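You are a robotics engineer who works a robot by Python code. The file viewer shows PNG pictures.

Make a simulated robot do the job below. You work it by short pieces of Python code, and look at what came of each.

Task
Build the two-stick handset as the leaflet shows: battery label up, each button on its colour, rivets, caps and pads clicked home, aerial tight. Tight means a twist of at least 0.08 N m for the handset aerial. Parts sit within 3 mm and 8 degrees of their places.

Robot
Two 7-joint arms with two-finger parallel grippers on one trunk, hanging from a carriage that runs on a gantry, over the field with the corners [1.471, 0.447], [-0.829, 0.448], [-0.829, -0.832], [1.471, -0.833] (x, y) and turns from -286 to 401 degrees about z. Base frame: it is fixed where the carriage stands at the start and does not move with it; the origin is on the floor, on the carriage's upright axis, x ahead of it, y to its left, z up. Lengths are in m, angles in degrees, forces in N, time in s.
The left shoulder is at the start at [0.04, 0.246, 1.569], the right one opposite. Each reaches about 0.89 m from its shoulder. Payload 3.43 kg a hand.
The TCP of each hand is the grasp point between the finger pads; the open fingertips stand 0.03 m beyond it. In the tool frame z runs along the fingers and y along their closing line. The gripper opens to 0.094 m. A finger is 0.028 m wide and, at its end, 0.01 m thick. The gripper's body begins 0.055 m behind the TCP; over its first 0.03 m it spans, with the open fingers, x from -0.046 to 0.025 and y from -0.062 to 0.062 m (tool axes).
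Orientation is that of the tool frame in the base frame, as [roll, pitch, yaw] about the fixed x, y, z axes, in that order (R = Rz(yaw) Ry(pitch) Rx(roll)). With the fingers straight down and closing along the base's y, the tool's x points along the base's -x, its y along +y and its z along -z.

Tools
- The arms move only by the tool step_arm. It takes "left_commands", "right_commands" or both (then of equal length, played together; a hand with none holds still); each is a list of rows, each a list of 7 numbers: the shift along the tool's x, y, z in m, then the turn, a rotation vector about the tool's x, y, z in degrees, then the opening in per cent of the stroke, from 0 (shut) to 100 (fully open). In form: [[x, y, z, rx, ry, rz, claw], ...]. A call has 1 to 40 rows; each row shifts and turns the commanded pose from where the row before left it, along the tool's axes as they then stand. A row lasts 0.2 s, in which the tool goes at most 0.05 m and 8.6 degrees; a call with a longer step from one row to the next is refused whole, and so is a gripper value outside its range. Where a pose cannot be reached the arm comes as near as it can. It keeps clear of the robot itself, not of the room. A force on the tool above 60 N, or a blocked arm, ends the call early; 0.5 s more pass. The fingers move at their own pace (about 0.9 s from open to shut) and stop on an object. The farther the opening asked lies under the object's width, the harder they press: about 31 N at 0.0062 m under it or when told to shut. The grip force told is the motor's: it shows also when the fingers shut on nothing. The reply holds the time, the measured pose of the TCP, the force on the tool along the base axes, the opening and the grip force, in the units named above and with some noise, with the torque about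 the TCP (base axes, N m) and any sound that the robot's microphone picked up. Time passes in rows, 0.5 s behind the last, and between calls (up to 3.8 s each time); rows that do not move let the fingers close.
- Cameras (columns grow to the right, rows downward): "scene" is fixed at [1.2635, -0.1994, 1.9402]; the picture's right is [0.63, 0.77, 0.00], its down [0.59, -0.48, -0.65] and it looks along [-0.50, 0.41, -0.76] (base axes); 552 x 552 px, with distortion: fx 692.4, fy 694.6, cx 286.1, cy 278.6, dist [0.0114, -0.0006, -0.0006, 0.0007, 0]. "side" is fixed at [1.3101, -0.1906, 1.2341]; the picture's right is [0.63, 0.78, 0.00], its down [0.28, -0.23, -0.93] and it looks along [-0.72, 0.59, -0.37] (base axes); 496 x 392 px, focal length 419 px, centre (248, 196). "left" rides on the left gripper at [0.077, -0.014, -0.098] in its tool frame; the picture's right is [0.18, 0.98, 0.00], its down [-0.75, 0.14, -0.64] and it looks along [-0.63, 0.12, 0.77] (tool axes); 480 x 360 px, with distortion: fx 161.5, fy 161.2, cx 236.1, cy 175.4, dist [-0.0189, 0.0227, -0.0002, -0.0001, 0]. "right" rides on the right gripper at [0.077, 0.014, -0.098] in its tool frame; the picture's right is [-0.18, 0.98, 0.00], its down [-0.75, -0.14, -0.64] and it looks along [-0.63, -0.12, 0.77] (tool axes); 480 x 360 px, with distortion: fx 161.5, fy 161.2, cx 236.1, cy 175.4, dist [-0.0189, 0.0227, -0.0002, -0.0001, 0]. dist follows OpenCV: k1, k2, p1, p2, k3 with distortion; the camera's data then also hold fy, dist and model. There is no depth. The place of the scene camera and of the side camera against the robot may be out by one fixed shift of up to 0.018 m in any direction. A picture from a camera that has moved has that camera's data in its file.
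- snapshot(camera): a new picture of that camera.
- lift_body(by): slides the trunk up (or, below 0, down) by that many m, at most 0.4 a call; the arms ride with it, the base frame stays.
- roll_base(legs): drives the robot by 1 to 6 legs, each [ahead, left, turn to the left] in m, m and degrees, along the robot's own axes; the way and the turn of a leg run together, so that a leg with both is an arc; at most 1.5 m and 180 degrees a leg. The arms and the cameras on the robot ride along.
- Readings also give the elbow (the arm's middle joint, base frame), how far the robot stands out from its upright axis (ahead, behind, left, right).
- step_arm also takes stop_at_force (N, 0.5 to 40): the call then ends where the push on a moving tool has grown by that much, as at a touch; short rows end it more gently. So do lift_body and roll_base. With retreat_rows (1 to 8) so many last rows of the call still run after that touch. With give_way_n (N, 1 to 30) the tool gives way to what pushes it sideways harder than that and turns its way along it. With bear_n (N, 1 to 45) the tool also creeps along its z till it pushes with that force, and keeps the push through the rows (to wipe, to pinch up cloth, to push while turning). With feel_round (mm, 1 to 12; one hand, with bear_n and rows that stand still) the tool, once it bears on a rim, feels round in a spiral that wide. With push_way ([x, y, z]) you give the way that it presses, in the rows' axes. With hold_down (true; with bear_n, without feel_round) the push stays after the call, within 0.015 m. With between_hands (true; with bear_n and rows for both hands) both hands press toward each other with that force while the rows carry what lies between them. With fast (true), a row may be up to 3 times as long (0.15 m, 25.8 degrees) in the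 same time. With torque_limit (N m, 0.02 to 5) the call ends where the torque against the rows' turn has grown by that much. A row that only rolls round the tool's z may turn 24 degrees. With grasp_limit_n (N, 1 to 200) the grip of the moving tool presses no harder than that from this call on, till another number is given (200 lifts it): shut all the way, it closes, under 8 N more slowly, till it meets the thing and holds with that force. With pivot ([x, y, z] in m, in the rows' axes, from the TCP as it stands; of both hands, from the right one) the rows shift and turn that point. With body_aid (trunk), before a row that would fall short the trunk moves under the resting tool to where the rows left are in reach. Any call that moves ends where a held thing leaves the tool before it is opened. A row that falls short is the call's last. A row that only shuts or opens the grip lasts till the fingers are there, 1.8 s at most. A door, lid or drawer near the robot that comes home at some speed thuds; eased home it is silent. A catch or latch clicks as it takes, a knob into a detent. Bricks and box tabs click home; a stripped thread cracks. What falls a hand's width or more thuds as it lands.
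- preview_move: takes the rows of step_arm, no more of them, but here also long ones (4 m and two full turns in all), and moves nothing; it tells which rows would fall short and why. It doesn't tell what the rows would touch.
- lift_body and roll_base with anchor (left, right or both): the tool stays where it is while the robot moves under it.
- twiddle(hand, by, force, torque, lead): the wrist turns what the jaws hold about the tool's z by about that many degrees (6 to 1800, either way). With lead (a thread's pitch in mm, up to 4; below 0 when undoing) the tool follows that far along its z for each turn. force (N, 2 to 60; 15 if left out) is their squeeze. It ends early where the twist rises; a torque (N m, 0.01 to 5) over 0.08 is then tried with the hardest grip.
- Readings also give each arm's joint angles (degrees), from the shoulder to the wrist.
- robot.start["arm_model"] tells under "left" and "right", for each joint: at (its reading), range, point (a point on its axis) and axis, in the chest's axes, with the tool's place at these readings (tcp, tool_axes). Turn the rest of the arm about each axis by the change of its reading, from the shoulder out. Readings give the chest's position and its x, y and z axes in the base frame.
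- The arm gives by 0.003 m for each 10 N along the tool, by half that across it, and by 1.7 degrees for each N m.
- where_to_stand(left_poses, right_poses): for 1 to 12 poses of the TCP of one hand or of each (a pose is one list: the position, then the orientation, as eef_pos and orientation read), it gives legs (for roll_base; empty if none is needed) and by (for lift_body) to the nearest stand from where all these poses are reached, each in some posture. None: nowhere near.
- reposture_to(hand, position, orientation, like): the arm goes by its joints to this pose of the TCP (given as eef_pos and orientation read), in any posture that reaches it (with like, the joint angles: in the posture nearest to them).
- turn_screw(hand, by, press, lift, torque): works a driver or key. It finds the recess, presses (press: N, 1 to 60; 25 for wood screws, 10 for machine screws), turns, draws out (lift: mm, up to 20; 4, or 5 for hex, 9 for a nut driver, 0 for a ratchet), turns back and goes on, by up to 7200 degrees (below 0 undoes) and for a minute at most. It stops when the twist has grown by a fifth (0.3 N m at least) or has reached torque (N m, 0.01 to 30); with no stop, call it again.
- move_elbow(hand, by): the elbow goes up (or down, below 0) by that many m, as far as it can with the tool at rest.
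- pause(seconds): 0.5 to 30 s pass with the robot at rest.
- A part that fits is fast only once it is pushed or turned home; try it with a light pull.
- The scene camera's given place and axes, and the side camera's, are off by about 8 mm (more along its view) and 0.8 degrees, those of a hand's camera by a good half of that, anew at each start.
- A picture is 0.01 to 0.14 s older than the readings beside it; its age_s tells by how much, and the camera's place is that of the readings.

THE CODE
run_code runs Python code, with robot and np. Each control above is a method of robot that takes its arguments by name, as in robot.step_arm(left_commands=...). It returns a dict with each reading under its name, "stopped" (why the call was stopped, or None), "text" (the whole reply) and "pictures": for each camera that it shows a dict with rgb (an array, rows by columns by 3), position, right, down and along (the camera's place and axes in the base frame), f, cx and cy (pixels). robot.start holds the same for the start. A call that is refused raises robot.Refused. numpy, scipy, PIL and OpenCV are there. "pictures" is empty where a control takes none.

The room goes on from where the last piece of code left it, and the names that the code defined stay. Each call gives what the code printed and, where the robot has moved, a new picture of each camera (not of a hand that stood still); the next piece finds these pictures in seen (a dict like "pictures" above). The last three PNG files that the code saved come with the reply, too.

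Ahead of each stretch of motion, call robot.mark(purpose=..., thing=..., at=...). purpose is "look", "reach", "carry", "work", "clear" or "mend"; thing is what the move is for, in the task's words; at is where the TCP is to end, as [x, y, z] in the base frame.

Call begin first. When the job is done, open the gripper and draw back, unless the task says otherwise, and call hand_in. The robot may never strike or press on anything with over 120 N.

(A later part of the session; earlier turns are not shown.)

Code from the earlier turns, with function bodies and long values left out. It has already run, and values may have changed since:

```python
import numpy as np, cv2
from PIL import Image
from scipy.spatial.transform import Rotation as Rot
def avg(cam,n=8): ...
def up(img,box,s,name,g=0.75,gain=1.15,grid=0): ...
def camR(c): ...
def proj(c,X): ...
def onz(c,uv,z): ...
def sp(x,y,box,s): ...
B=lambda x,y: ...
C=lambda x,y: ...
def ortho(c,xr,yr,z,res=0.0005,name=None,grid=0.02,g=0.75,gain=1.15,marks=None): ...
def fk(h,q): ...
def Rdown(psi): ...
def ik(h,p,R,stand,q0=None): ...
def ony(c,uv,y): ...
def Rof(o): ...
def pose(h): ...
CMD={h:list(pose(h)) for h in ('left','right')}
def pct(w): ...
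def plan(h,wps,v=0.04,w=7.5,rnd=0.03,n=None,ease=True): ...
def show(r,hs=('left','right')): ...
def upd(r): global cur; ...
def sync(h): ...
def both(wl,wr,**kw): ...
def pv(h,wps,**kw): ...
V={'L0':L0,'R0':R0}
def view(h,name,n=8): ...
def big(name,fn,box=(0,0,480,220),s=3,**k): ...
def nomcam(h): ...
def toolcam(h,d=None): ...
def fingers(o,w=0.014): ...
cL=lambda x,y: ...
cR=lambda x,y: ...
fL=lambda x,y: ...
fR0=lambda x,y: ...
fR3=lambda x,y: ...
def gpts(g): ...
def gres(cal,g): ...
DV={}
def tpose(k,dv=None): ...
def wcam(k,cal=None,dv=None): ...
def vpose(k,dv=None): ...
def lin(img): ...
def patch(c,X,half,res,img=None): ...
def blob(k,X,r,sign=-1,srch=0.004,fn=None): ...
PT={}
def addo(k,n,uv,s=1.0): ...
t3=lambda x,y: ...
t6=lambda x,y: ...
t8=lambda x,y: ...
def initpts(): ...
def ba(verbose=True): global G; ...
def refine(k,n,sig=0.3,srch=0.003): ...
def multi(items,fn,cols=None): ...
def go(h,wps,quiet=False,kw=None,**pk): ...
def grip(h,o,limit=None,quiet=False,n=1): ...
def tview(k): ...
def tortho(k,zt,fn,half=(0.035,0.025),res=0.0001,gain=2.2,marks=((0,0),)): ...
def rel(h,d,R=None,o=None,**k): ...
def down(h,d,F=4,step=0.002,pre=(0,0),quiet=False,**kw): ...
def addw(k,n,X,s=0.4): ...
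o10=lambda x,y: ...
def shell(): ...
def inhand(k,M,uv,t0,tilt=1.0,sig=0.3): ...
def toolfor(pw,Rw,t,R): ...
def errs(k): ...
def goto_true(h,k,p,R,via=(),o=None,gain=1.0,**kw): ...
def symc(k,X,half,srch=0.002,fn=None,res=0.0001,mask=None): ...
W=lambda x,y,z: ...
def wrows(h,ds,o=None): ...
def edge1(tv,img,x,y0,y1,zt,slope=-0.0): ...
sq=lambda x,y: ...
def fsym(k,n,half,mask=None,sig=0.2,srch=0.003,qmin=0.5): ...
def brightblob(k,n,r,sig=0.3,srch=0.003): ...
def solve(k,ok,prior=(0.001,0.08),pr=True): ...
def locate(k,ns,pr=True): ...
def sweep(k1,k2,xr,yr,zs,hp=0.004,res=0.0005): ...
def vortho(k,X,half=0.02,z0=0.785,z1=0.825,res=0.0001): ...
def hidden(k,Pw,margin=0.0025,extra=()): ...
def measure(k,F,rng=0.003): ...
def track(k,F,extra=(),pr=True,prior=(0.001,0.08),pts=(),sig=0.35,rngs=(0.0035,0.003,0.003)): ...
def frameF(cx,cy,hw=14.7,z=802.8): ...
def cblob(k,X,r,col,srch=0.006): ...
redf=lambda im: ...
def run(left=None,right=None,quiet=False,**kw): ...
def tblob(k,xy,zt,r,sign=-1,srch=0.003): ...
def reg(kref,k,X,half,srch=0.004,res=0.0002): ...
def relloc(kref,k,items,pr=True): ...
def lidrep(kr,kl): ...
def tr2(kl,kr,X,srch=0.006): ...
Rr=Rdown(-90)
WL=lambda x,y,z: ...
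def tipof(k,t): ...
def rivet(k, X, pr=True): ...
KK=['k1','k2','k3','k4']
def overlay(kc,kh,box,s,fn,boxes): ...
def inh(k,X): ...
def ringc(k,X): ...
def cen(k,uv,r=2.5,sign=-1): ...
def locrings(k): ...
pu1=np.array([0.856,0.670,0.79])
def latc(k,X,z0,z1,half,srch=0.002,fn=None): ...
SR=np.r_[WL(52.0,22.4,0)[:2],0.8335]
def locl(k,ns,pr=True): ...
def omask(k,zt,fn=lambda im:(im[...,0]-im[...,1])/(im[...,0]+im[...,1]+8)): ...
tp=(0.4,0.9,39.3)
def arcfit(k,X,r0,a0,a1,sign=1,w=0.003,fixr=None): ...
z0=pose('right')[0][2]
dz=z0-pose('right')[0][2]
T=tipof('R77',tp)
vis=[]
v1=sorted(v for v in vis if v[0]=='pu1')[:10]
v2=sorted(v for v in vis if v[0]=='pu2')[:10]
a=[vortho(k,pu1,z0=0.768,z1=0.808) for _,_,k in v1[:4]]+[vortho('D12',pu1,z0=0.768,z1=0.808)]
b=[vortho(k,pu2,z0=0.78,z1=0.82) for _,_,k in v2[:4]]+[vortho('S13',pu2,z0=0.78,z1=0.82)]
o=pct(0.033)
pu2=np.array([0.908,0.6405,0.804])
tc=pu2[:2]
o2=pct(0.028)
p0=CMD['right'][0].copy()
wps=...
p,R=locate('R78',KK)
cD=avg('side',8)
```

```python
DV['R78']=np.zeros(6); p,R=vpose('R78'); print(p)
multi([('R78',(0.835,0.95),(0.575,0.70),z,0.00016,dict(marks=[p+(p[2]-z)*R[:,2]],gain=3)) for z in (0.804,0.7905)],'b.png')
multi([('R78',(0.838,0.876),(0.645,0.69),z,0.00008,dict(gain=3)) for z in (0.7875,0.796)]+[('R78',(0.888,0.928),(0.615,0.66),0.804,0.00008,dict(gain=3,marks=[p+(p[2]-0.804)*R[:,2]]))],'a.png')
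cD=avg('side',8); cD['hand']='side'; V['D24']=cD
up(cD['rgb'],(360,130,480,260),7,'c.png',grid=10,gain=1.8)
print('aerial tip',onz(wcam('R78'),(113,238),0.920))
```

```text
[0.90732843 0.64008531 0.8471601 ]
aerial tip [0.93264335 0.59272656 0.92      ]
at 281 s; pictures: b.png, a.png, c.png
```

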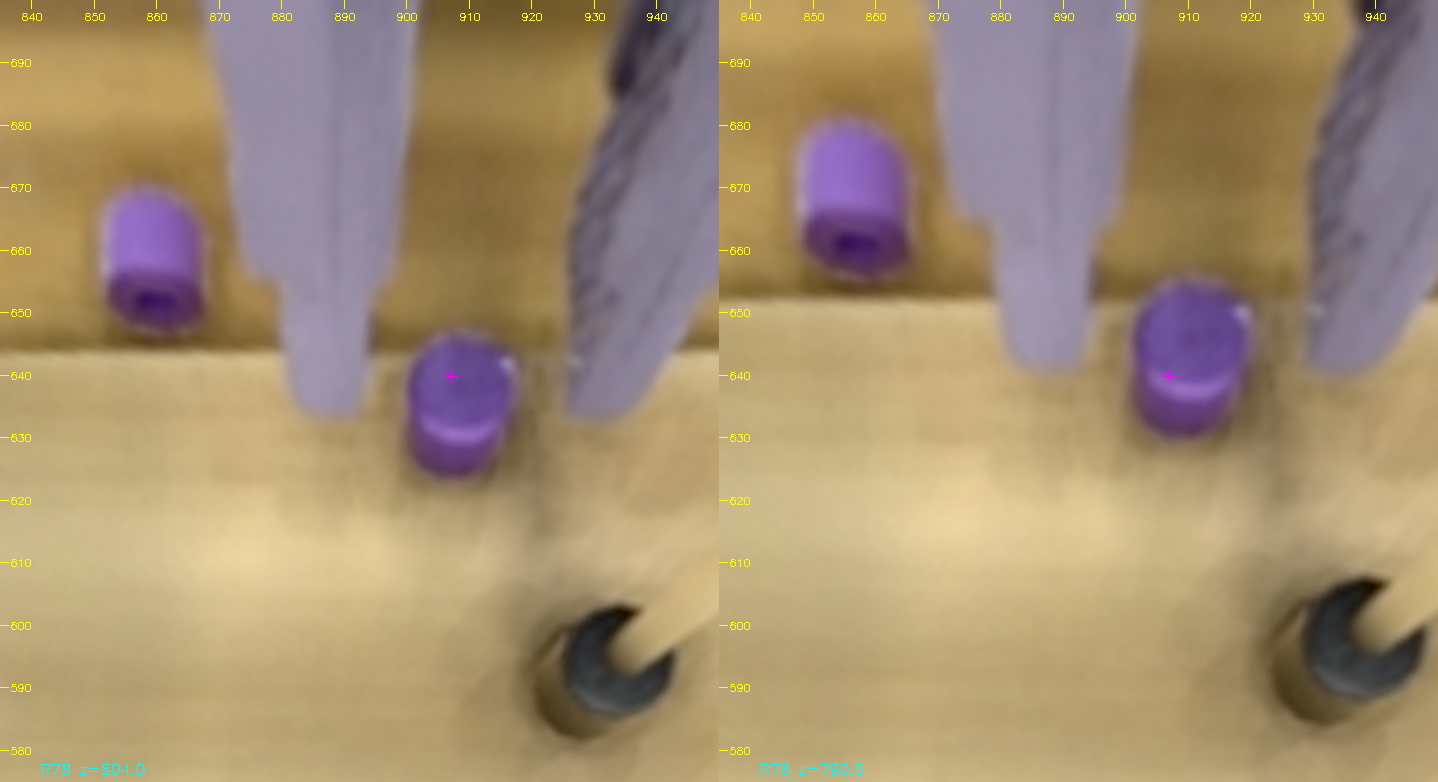

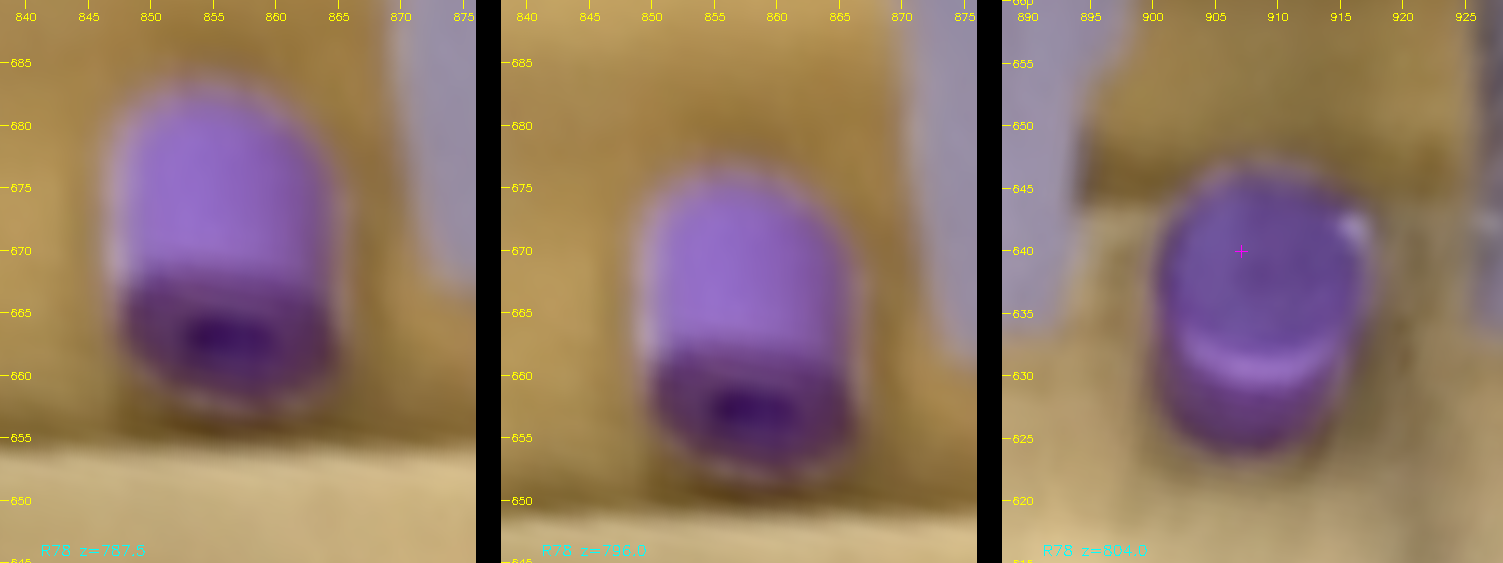

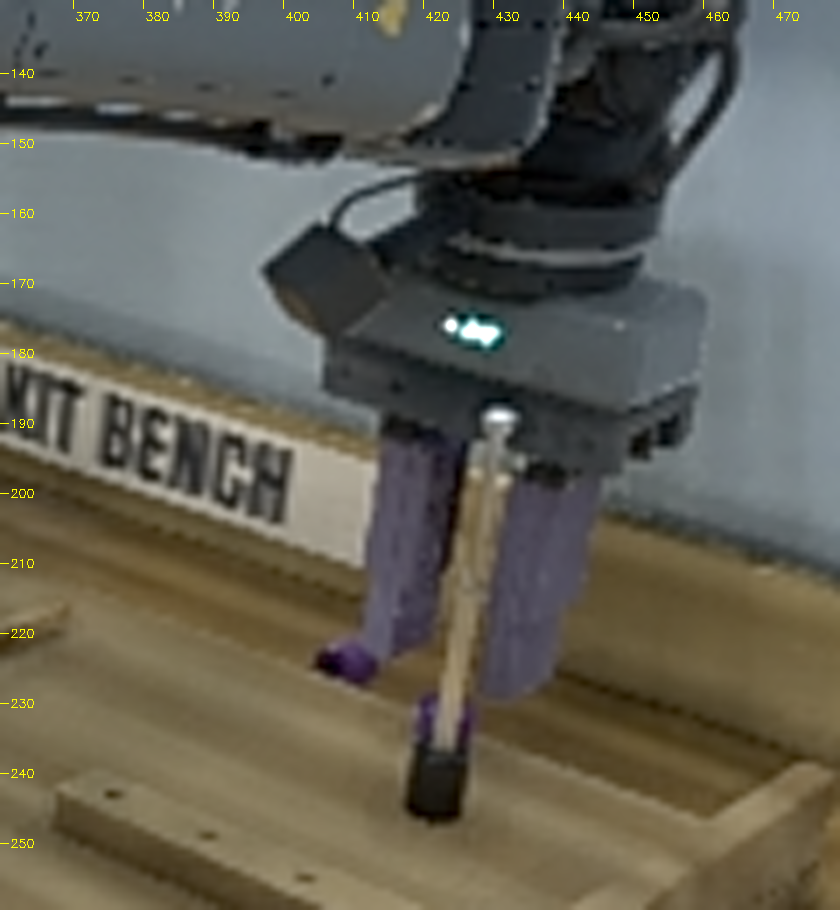

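```python
robot.mark(purpose='reach',thing='cap',at=[0.9085,0.6388,0.825])
r=rel('right',(0.0009,-0.0011,-0.0218),v=0.008)
view('right','R79')
AE={'a1':(np.array([0.9322,0.593,0.805]),0.011),'a2':(np.array([0.9086,0.6386,0.802]),0.010),'a3':(np.array([0.856,0.668,0.79]),0.011),'a4':(np.array([0.7745,0.606,0.7985]),0.008)}
p,R=relloc('R78','R79',AE)
print(inh('R79',[0.9086,0.6386,0.7905]))
tortho('R79',p[2]-0.804,'a.png',half=(0.025,0.025),res=0.00008,gain=3)
```

```text
t 282.0 stopped None
right pos [0.9087, 0.6389, 0.8253] ori [179.7, -0.3, -90.1] F [0.1, 0.1, -0.1] M [-0.03, -0.01, 0.01] open 0.0286 gf 0.1 q [13.5, 0.8, 4.0, 68.1, -1.1, -81.8, -3.1]
  > right joints allow a turn about the tool's z of: [160.0, -320.0]
  meas-cmd mm [-0.2 -0.5 -2.9] deg [-0.3  0.3 -0.1]
R79 {'a1': [0.12, 0.01], 'a3': [-0.52, 0.15], 'a4': [0.06, -2.18]} dv [-0.46 -1.06  0.64] [-0.    0.01  0.01]
  true [908.35 637.41 826.14] tip [908.16 637.24 796.14] psi -90.14 true-cmd [-0.55 -1.99 -2.06]
[ 0.47  1.39 35.63]
at 282 s; pictures: scene, right, side, a.png
```

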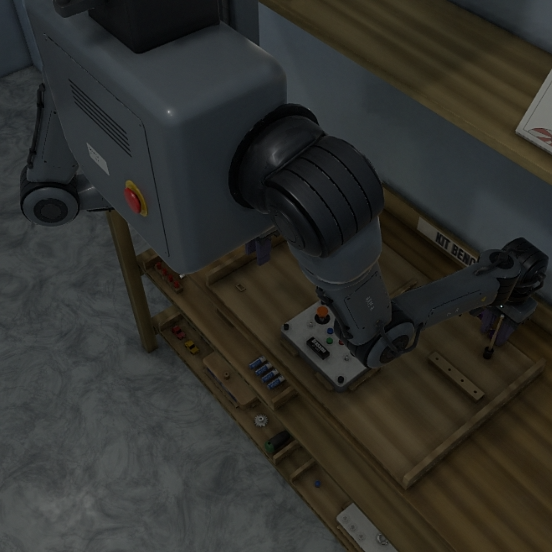

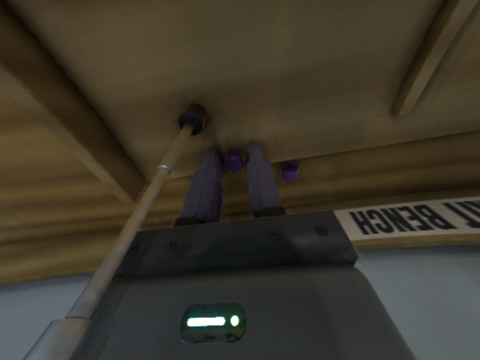

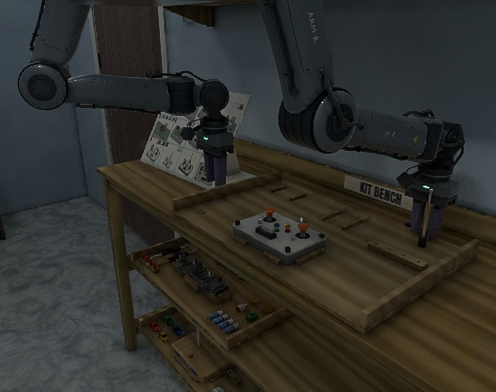

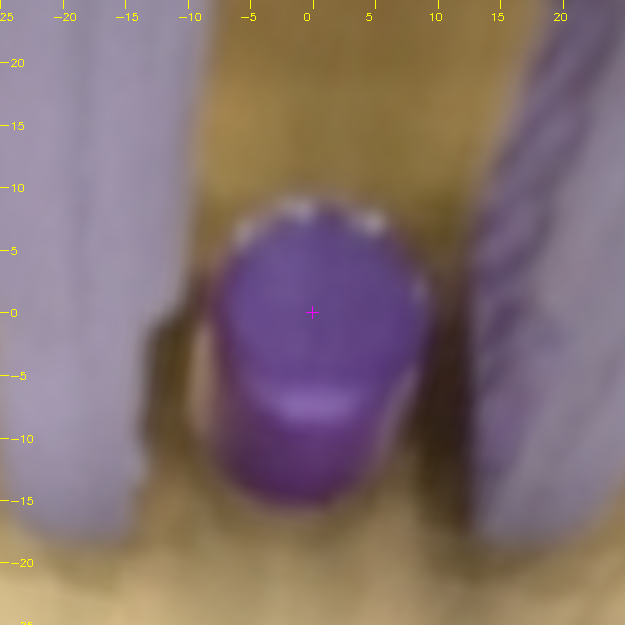

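```python
r=grip('right',0); assert 0.015<r['right_opening']<0.019
view('right','R80'); tortho('R80',0.0221,'a.png',half=(0.025,0.025),res=0.00008,gain=3)
tcap=(0.5,0.5,35.6)
HL=np.r_[WL(-52.1,-8.2,0)[:2],0.8268]; HR=np.r_[WL(52.5,-8.2,0)[:2],0.8268]
Ht=HL[:2]+[0,-0.0005]; p0=CMD['right'][0].copy()
robot.mark(purpose='carry',thing='cap',at=[Ht[0],Ht[1],0.854])
r=go('right',[(p0+[0,0,0.056],Rr,0),(np.array([0.855,0.61,0.893]),Rr,0),(np.r_[Ht+[0.012,0.004],0.896],Rr,0),(np.r_[Ht,0.890],Rr,0),(np.r_[Ht,0.870],Rr,0)],rnd=0.02)
view('right','R81'); big('R81','b.png')
```

```text
t 282.8 stopped None
right pos [0.9088, 0.6389, 0.8254] ori [179.7, -0.2, -90.1] F [1.0, 0.5, 1.0] M [0.0, 0.02, -0.03] open 0.017 gf 31.0 q [13.5, 0.8, 4.0, 68.2, -1.1, -81.8, -3.1]
  > right joints allow a turn about the tool's z of: [160.0, -320.0]
  meas-cmd mm [-0.1 -0.5 -2.8] deg [-0.2  0.3 -0.1]
t 285.8 stopped None
right pos [0.6691, 0.3574, 0.8696] ori [179.7, -0.3, -90.1] F [0.3, 0.0, -0.1] M [0.0, 0.0, 0.0] open 0.017 gf 30.8 q [-13.0, 15.3, -50.1, 109.7, 11.2, -89.6, 40.5]
  > right joints allow a turn about the tool's z of: [180.0, -280.0]
  meas-cmd mm [ 0.4 -0.9 -0.4] deg [-0.3  0.3 -0.1]
at 286 s; pictures: scene, right, side, a.png, b.png
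```

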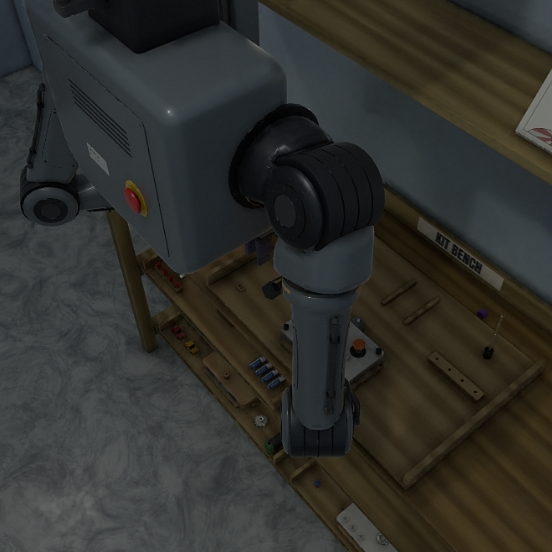

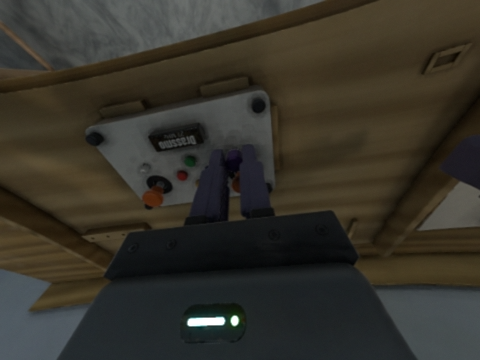

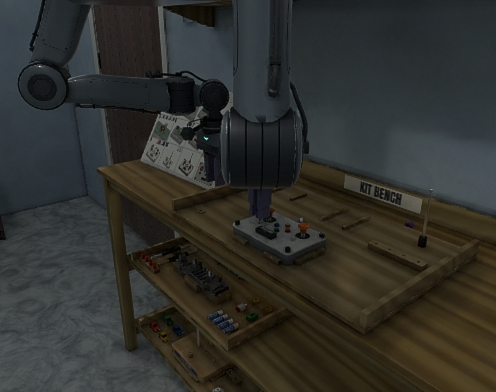

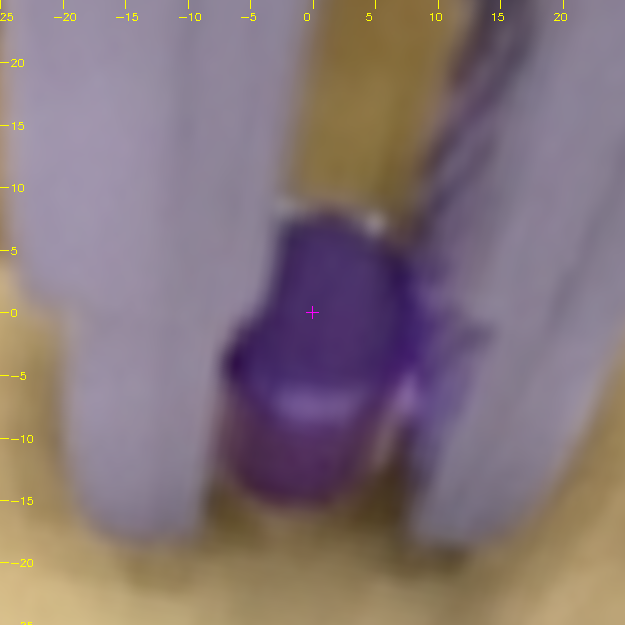

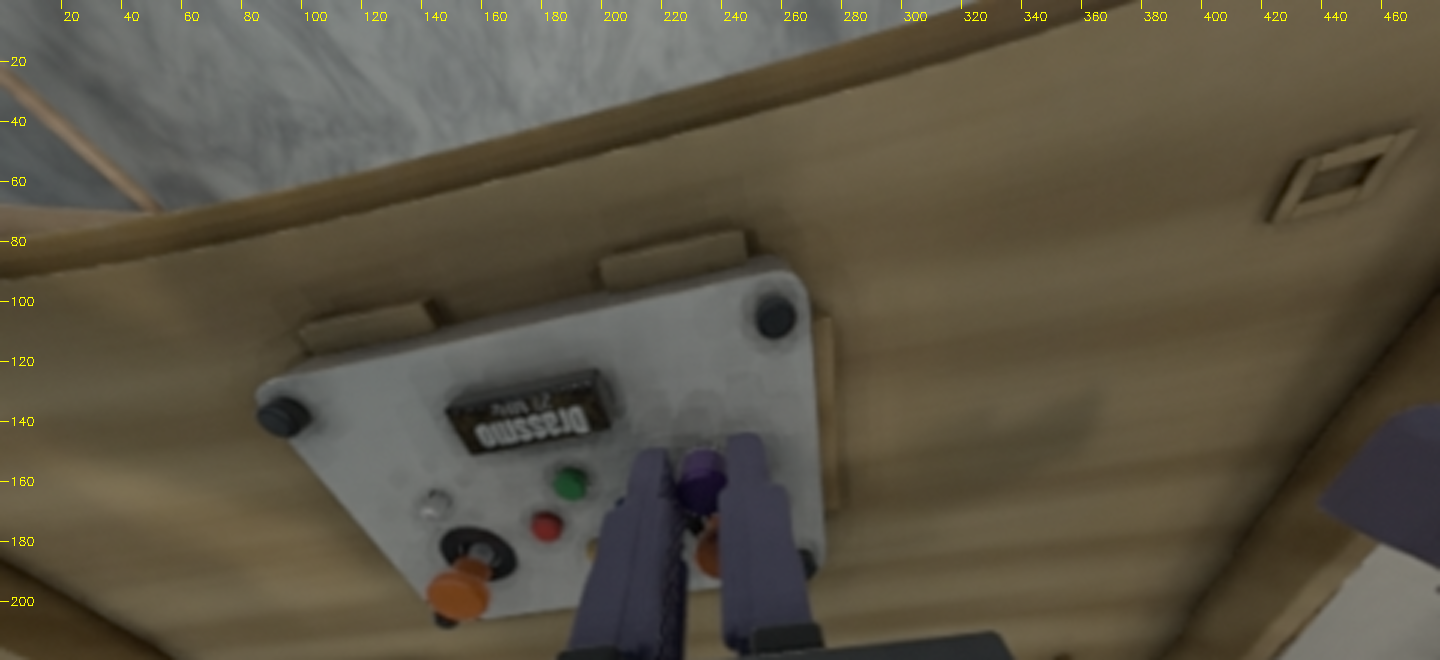

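```python
LF3={'m1':(WL(-20,-35,827),0.007),'m2':(WL(20,-35,827),0.007),'m3':(WL(0,-5.5,822),0.008),'m4':(WL(-80,-50,821.5),0.009),'m5':(WL(80,-50,821.5),0.009),'m6':(WL(17,11.5,822),0.008)}
p,R=relloc('R71','R81',LF3)
T=tipof('R81',tcap); print('cap-shaft',np.round((T-HL)*1000,2))
multi([(k,(HL[0]-0.012,HL[0]+0.012),(HL[1]-0.014,HL[1]+0.014),z,0.00006,dict(marks=[HL],gain=2)) for k,z in (('R71',0.8268),('R71',0.8172),('R72',0.8268),('R81',0.8172))],'a.png')
```

```text
R81 {'m1': [-0.14, -0.14], 'm2': [0.13, -0.18], 'm3': [0.29, 0.81], 'm4': [-0.25, -0.22], 'm5': [-0.0, 0.04], 'm6': [0.05, 0.42]} dv [-0.15 -1.21 -0.67] [ 0.02 -0.01  0.07]
  true [668.95 355.75 869.37] tip [668.74 355.6  839.37] psi -90.08 true-cmd [ 0.21 -2.53 -0.63]
cap-shaft [ 0.47 -2.72  6.96]
at 286 s; pictures: a.png
```

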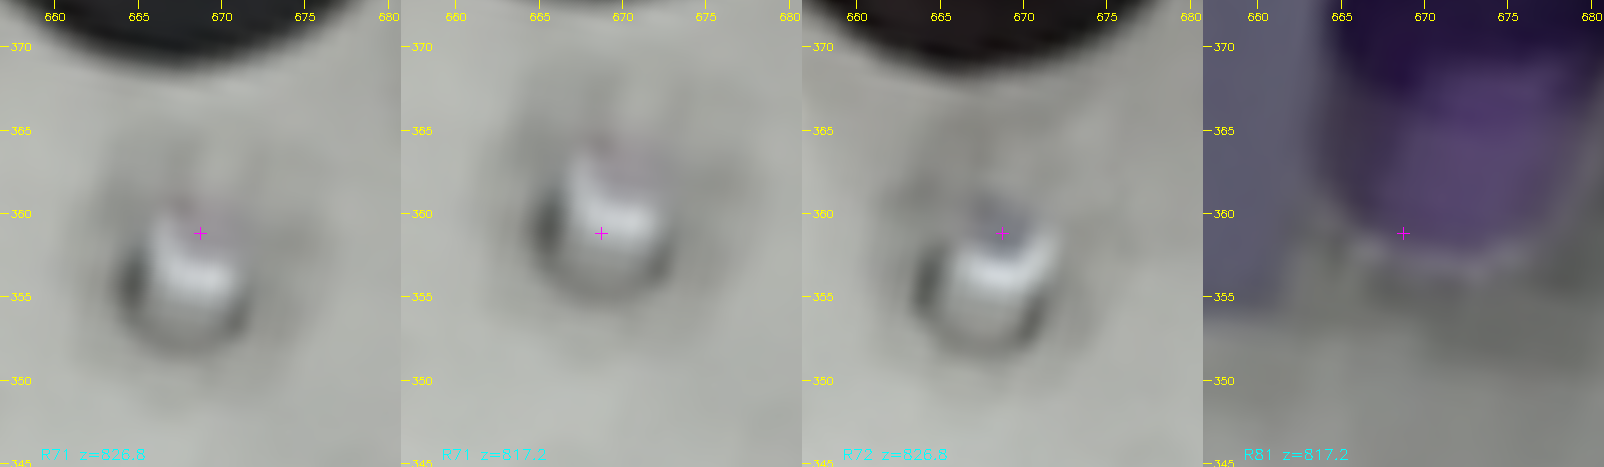

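```python
HL=np.array([0.6689,0.3583,0.8268])
r=rel('right',(-0.0003,0.0021,-0.005),v=0.004)
view('right','R82'); p,R=relloc('R71','R82',LF3)
T=tipof('R82',tcap); print('cap-shaft',np.round((T-HL)*1000,2))
p,R=relloc('R72','R82',LF3)
T=tipof('R82',tcap); print('cap-shaft',np.round((T-HL)*1000,2))
view('left','L58'); big('L58','b.png',box=(0,30,120,150),s=7)
```

```text
t 286.5 stopped None
right pos [0.6692, 0.3599, 0.8639] ori [179.7, -0.3, -90.1] F [0.5, -0.4, 0.0] M [-0.01, -0.01, 0.01] open 0.017 gf 31.2 q [-12.9, 14.8, -49.6, 108.6, 11.0, -89.0, 40.0]
  > right joints allow a turn about the tool's z of: [190.0, -280.0]
  meas-cmd mm [ 0.8 -0.5 -1.1] deg [-0.3  0.3 -0.1]
R82 {'m1': [-0.02, -0.13], 'm2': [0.2, -0.19], 'm3': [-0.01, 0.73], 'm4': [-0.24, -0.25], 'm5': [-0.1, 0.1], 'm6': [0.22, 0.53]} dv [ 0.31 -1.05  0.56] [ 0.01 -0.04  0.08]
  true [668.97 358.58 864.27] tip [668.82 358.43 834.27] psi -90.08 true-cmd [ 0.53 -1.81 -0.73]
cap-shaft [0.39 0.6  1.87]
R82 {'m1': [-0.22, -0.12], 'm2': [0.15, -0.09], 'm3': [0.23, 0.68], 'm4': [-0.25, -0.25], 'm5': [-0.08, -0.0], 'm6': [0.25, 0.45]} dv [ 0.24 -0.88  0.4 ] [ 0.01 -0.03  0.08]
  true [668.9  358.75 864.12] tip [668.74 358.6  834.12] psi -90.07 true-cmd [ 0.46 -1.63 -0.88]
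cap-shaft [0.31 0.77 1.71]
at 287 s; pictures: scene, right, side, b.png
```

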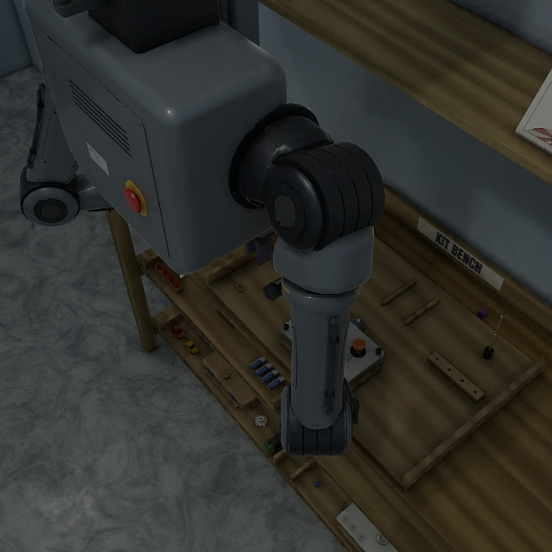

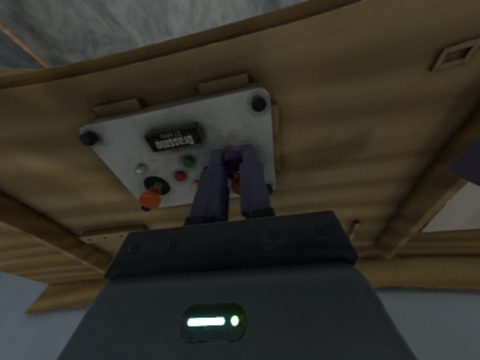

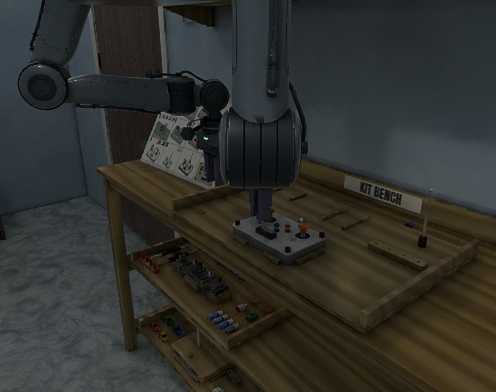

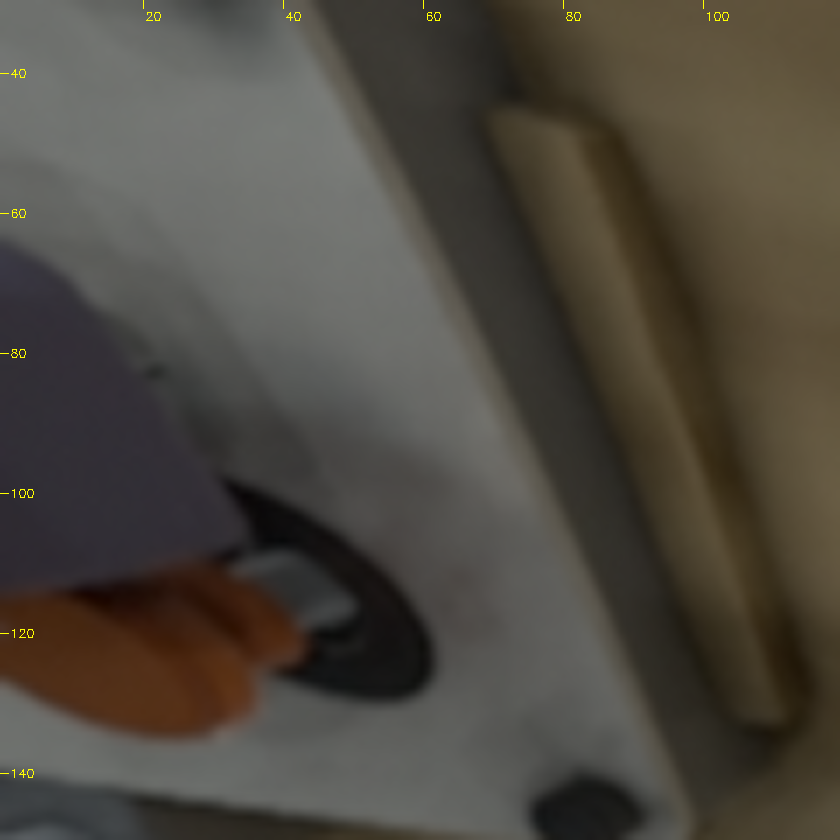

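```python
robot.mark(purpose='work',thing='cap',at=[0.669,0.3595,0.854])
z0=pose('right')[0][2]
r=run(right=wrows('right',[(-0.0003,-0.0006,-0.0005)]+[(0,0,-0.0025)]*7),stop_at_force=9)
dz=z0-pose('right')[0][2]; print('sank',dz)
view('right','R83'); p,R=relloc('R82','R83',LF3)
T=tipof('R83',tcap); print('cap-shaft',np.round((T-HL)*1000,2))
tortho('R83',0.0221,'a.png',half=(0.025,0.025),res=0.00008,gain=3)
```

```text
t 288.6 stopped stopped in row 8 (right hand): the force on the tool changed by as much as was asked; the commanded pose now lies on the row's line, as far along as the tool got
right pos [0.6688, 0.359, 0.8522] ori [179.8, 0.0, -90.2] F [1.7, 0.4, -0.9] M [0.08, 0.0, 0.02] open 0.017 gf 30.7 q [-12.9, 14.5, -49.8, 106.7, 11.1, -87.2, 40.1]
  > right joints allow a turn about the tool's z of: [200.0, -290.0]
  > heard: snap
  > stopped in row 8 (right hand): the force on the tool changed by as much as was asked; the commanded pose now lies on the row's line, as far along as the tool got
  meas-cmd mm [0. 0. 0.] deg [ 0.   0.2 -0.2]
sank 0.011700000000000044
R83 {'m1': [-0.1, -0.23], 'm2': [0.25, -0.17], 'm3': [0.09, 0.45], 'm4': [-0.12, -0.21], 'm5': [-0.06, 0.25], 'm6': [0.05, 0.13]} dv [-0.59 -1.02 -0.08] [ 0.01 -0.04  0.09]
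  true [667.94 357.62 853.42] tip [667.82 357.58 823.42] psi -90.16 true-cmd [-0.86 -1.38  1.22]
cap-shaft [-0.61 -0.23 -8.98]
at 289 s; pictures: scene, right, side, a.png
```

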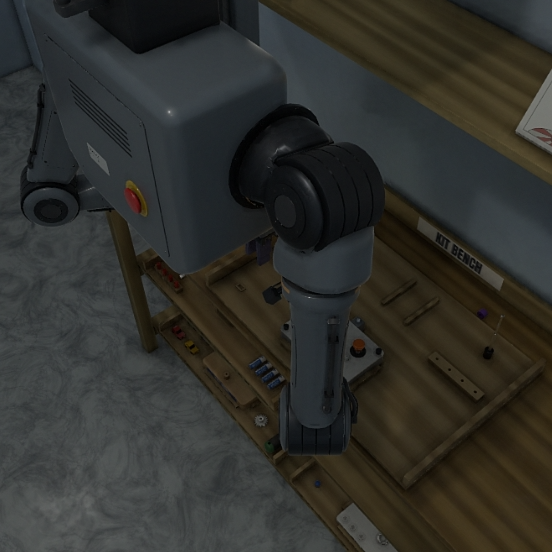

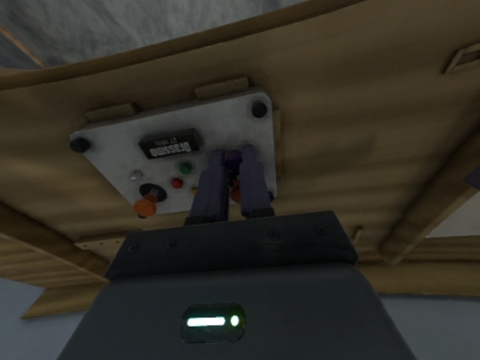

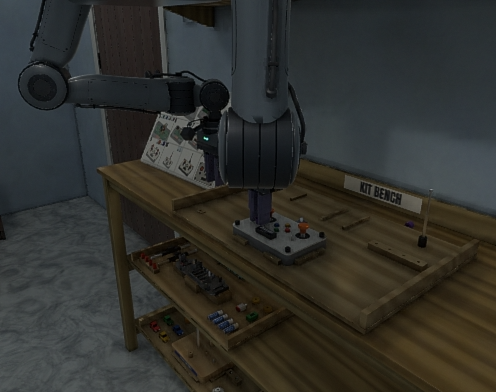

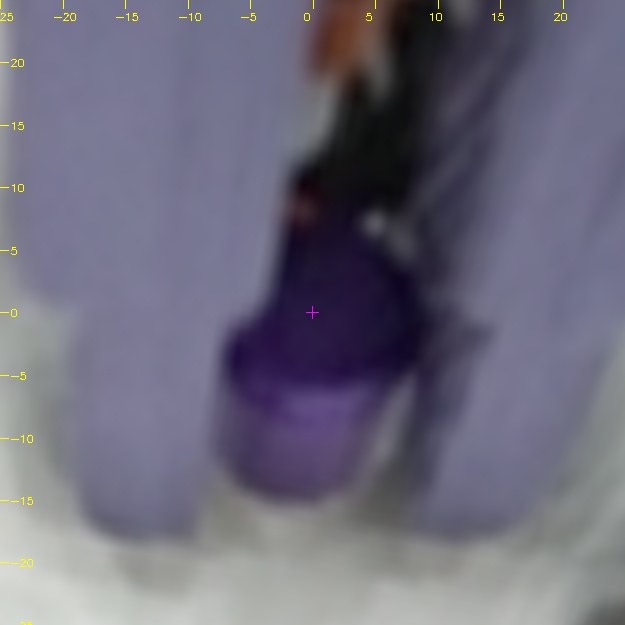

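```python
def Rtilt(th,psi=-90): return Rot.from_rotvec([np.radians(th),0,0]).as_matrix()@Rdown(psi)
print(np.round(Rtilt(75),2))
o2=pct(0.028)
for th,xy in ((75,(0.88,0.35)),(85,(0.88,0.34)),(75,(0.93,0.35))):
    Rt=Rtilt(th); capb=np.array([xy[0],xy[1],0.7905]); tcp=capb-Rt@np.array([0.017,0,0.033])
    wps=[(CMD['right'][0]+[0,0,0.04],Rr,o2),(np.array([0.856,0.68,0.89]),Rr,o2),(np.array([0.856,0.68,0.812]),Rr,o2),(np.array([0.856,0.68,0.86]),Rr,o2),(np.array([0.86,0.52,0.88]),Rtilt(10),o2),(np.array([xy[0],0.36,0.88]),Rtilt(45),o2),(tcp+[0,0,0.03],Rt,o2),(tcp,Rt,o2)]
    print(th,xy,np.round(tcp,3),pv('right',wps,v=0.05,w=8.5))
```

```text
[[ 0.   -1.   -0.  ]
 [-0.26 -0.    0.97]
 [-0.97 -0.   -0.26]]
75 (0.88, 0.35) [0.88  0.323 0.815] (22, 'every row is in reach')
85 (0.88, 0.34) [0.88  0.309 0.81 ] (23, 'every row is in reach')
75 (0.93, 0.35) [0.93  0.323 0.815] (22, 'every row is in reach')
at 289 s; pictures: scene, side
```

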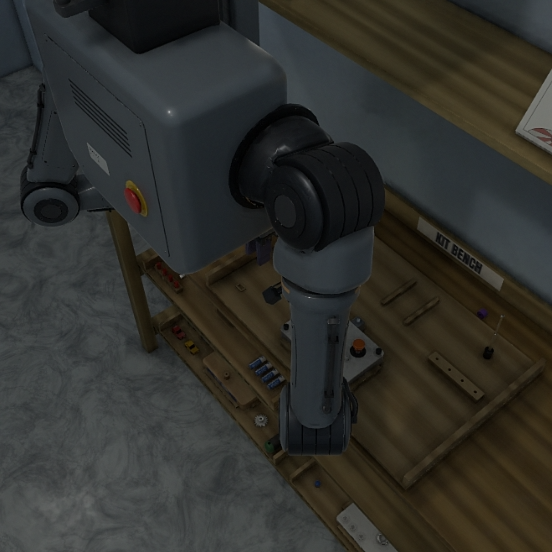

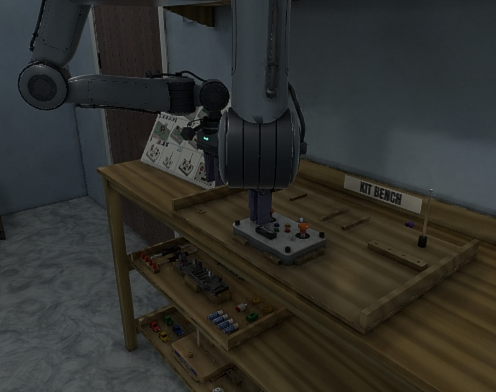

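```python
robot.mark(purpose='clear',thing='cap',at=[0.669,0.359,0.89])
r=grip('right',o2)
tc=np.array([0.856,0.679]); robot.mark(purpose='reach',thing='cap',at=[tc[0],tc[1],0.838])
p0=CMD['right'][0].copy()
wps=[(p0+[0,0,0.036],Rr,o2),(np.array([0.70,0.41,0.892]),Rr,o2),(np.array([0.84,0.66,0.882]),Rr,o2),(np.r_[tc,0.868],Rr,o2),(np.r_[tc,0.84],Rr,o2)]
r=go('right',wps,rnd=0.02)
view('right','R84'); big('R84','a.png')
DV['R84']=np.zeros(6); p,R=vpose('R84'); print(p)
multi([('R84',(0.83,0.885),(0.635,0.70),z,0.0001,dict(gain=3,marks=[p+(p[2]-z)*R[:,2]])) for z in (0.7873,0.7905,0.796)],'b.png')
cD=avg('side',8); cD['hand']='side'; V['D25']=cD
up(cD['rgb'],(350,110,470,260),6,'c.png',grid=10,gain=1.8)
```

```text
t 289.4 stopped None
right pos [0.6695, 0.359, 0.8544] ori [179.7, -0.1, -89.7] F [0.6, -0.2, -0.1] M [-0.03, -0.01, 0.0] open 0.0281 gf 0.1 q [-12.9, 14.5, -49.7, 106.9, 10.9, -87.3, 39.8]
  > right joints allow a turn about the tool's z of: [200.0, -290.0]
  meas-cmd mm [0.7 0.  2.2] deg [-0.1  0.3  0.3]
t 292.2 stopped None
right pos [0.8553, 0.6791, 0.8396] ori [179.7, -0.3, -89.7] F [0.2, -0.6, -0.4] M [0.0, -0.02, -0.04] open 0.0281 gf 0.0 q [21.1, -1.0, -2.1, 60.0, -0.7, -81.3, 2.5]
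  > right joints allow a turn about the tool's z of: [180.0, -320.0]
  meas-cmd mm [-0.7  0.1 -0.4] deg [-0.3  0.3  0.3]
[0.85590005 0.67849552 0.83994264]
at 292 s; pictures: scene, right, side, a.png, b.png, c.png
```

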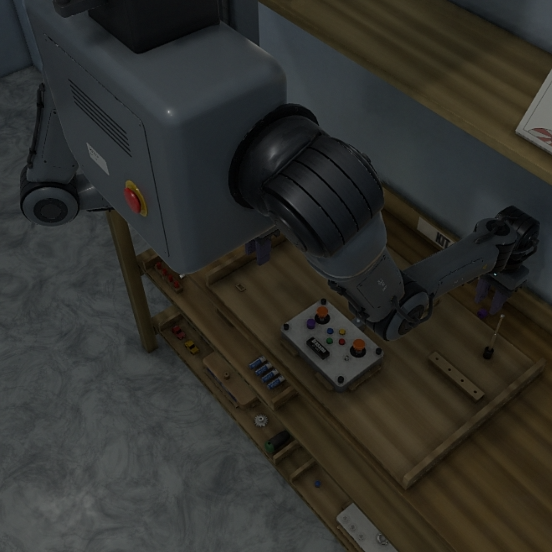

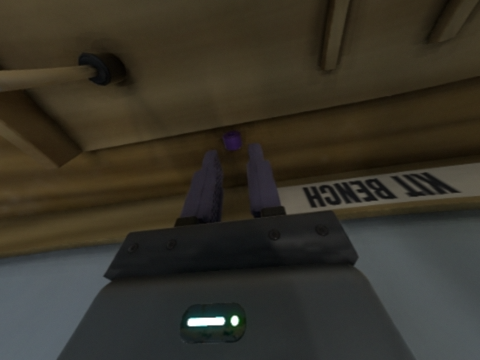

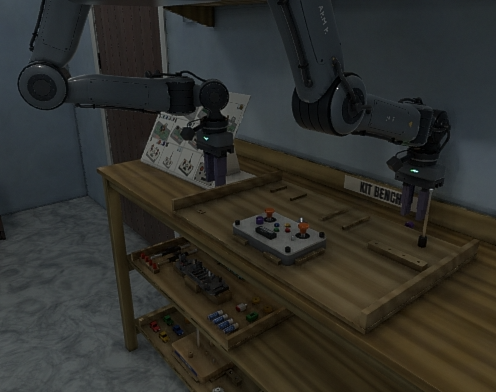

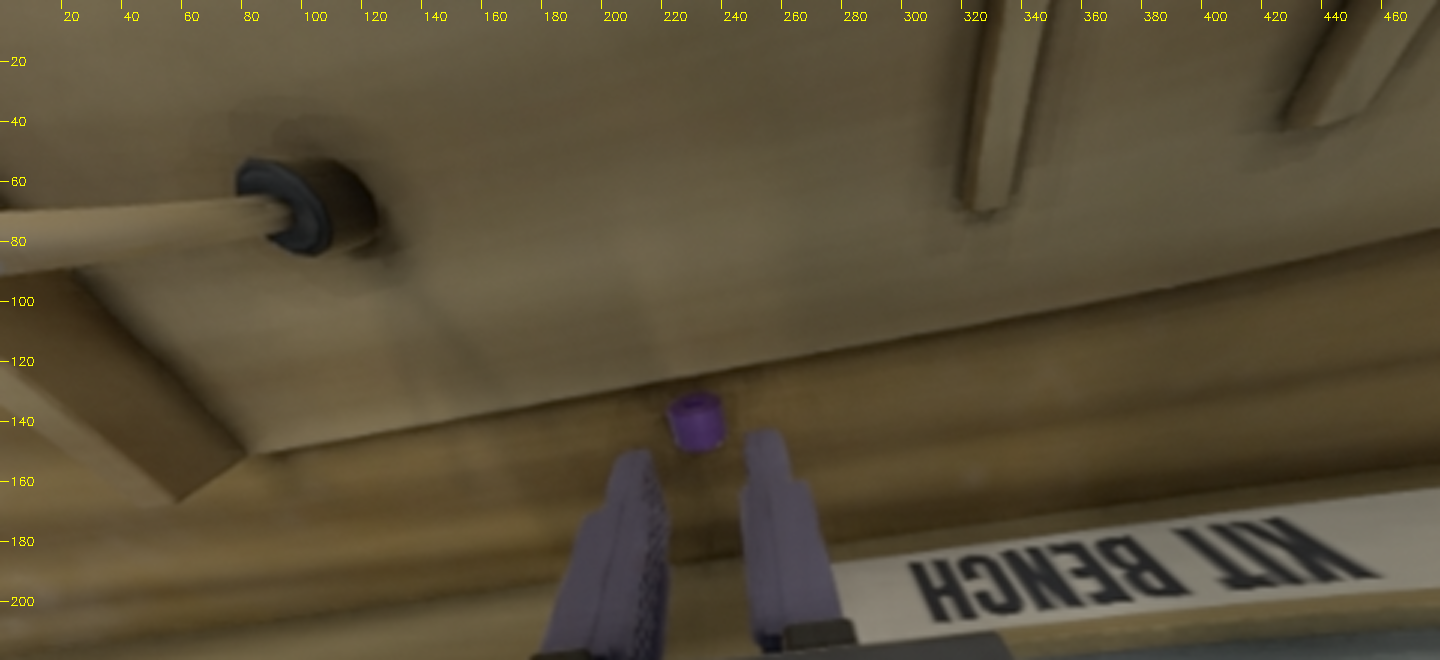

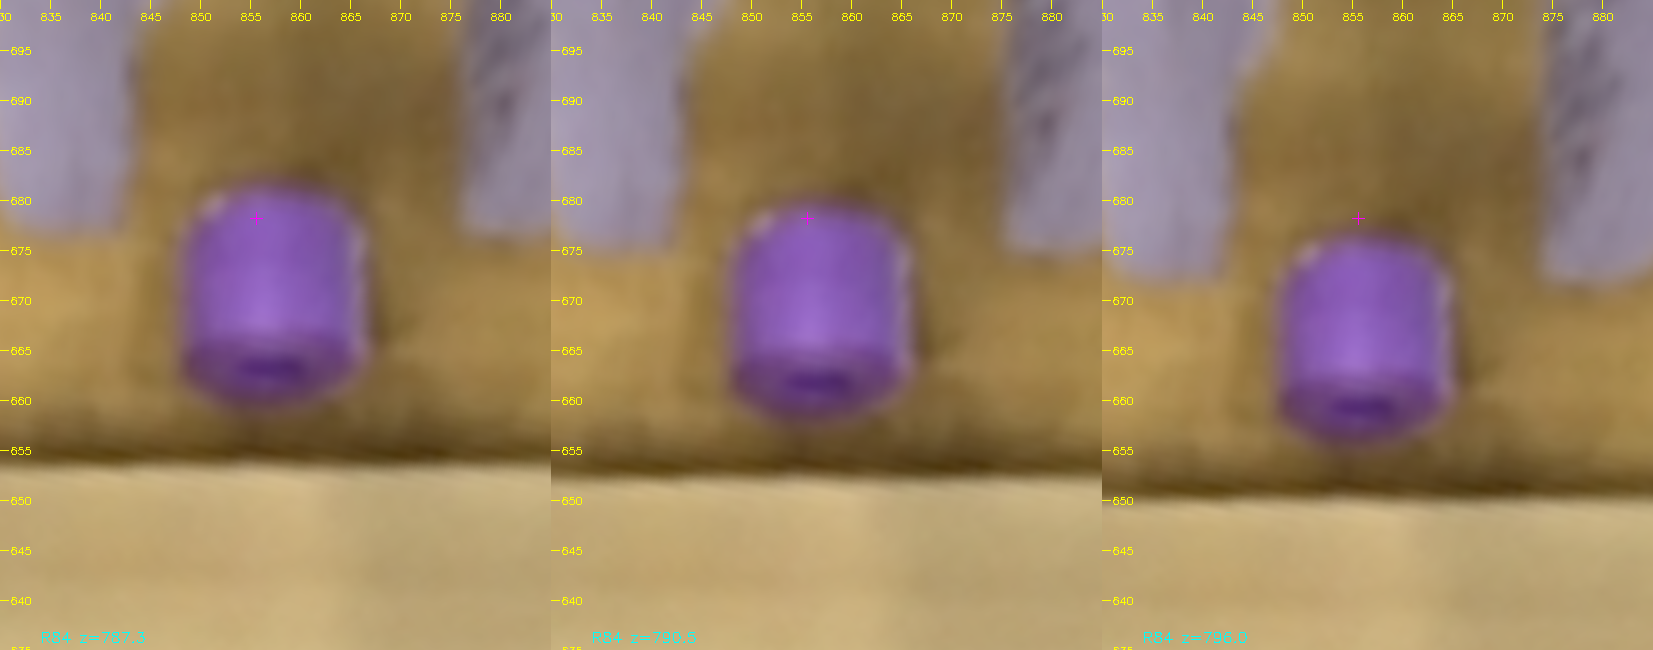

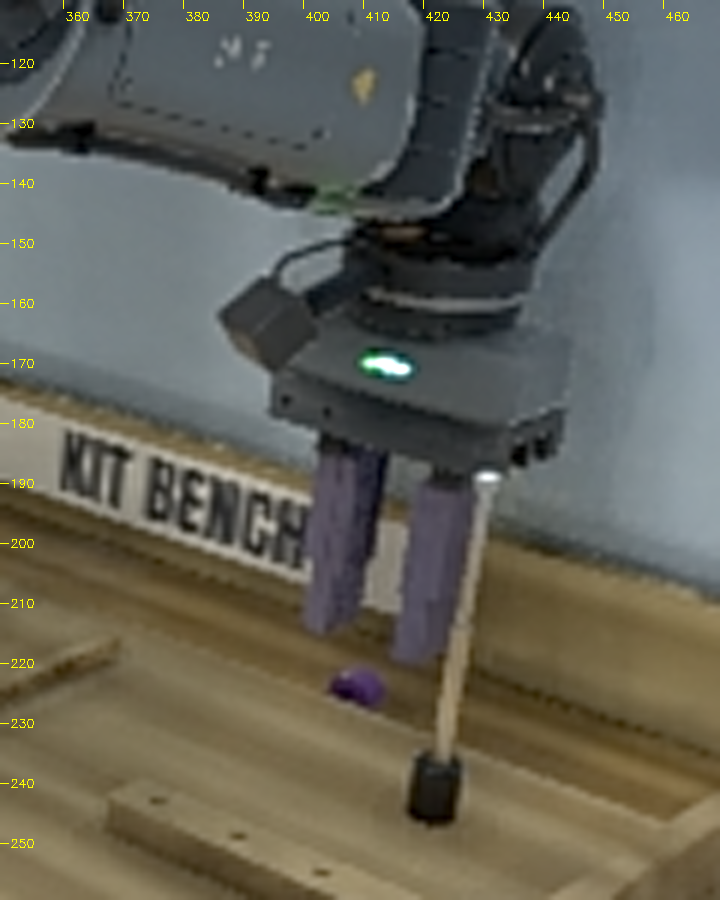

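```python
robot.mark(purpose='reach',thing='cap',at=[0.857,0.679,0.8125])
r=run(right=wrows('right',[(0.0012,0.0008,-0.0055)]+[(0,0,-0.0055)]*4),stop_at_force=5)
view('right','R85')
p,R=relloc('R84','R85',{'a1':(np.array([0.9322,0.593,0.800]),0.012),'a3':(np.array([0.857,0.669,0.79]),0.010),'a4':(np.array([0.7745,0.606,0.7985]),0.008),'a5':(np.array([1.008,0.652,0.7905]),0.008)})
tortho('R85',p[2]-0.7873,'a.png',half=(0.025,0.03),res=0.00008,gain=3)
```

```text
t 293.8 stopped None
right pos [0.8551, 0.6796, 0.8118] ori [179.8, -0.1, -89.7] F [-0.3, 0.1, -0.4] M [-0.01, -0.01, -0.01] open 0.0281 gf 0.1 q [22.8, -1.0, -2.2, 52.9, -0.7, -75.8, 2.5]
  > right joints allow a turn about the tool's z of: [310.0, -320.0]
  meas-cmd mm [-2.1 -0.2 -0.7] deg [-0.1  0.2  0.3]
R85 {'a1': [0.11, -0.08], 'a5': [-2.02, 0.11]} dv [-1.11 -0.61  0.28] [ 0.02 -0.03 -0.03]
  true [854.09 678.86 812.76] tip [853.96 678.79 782.76] psi -89.72 true-cmd [-3.11 -0.94  0.26]
at 294 s; pictures: scene, right, side, a.png
```

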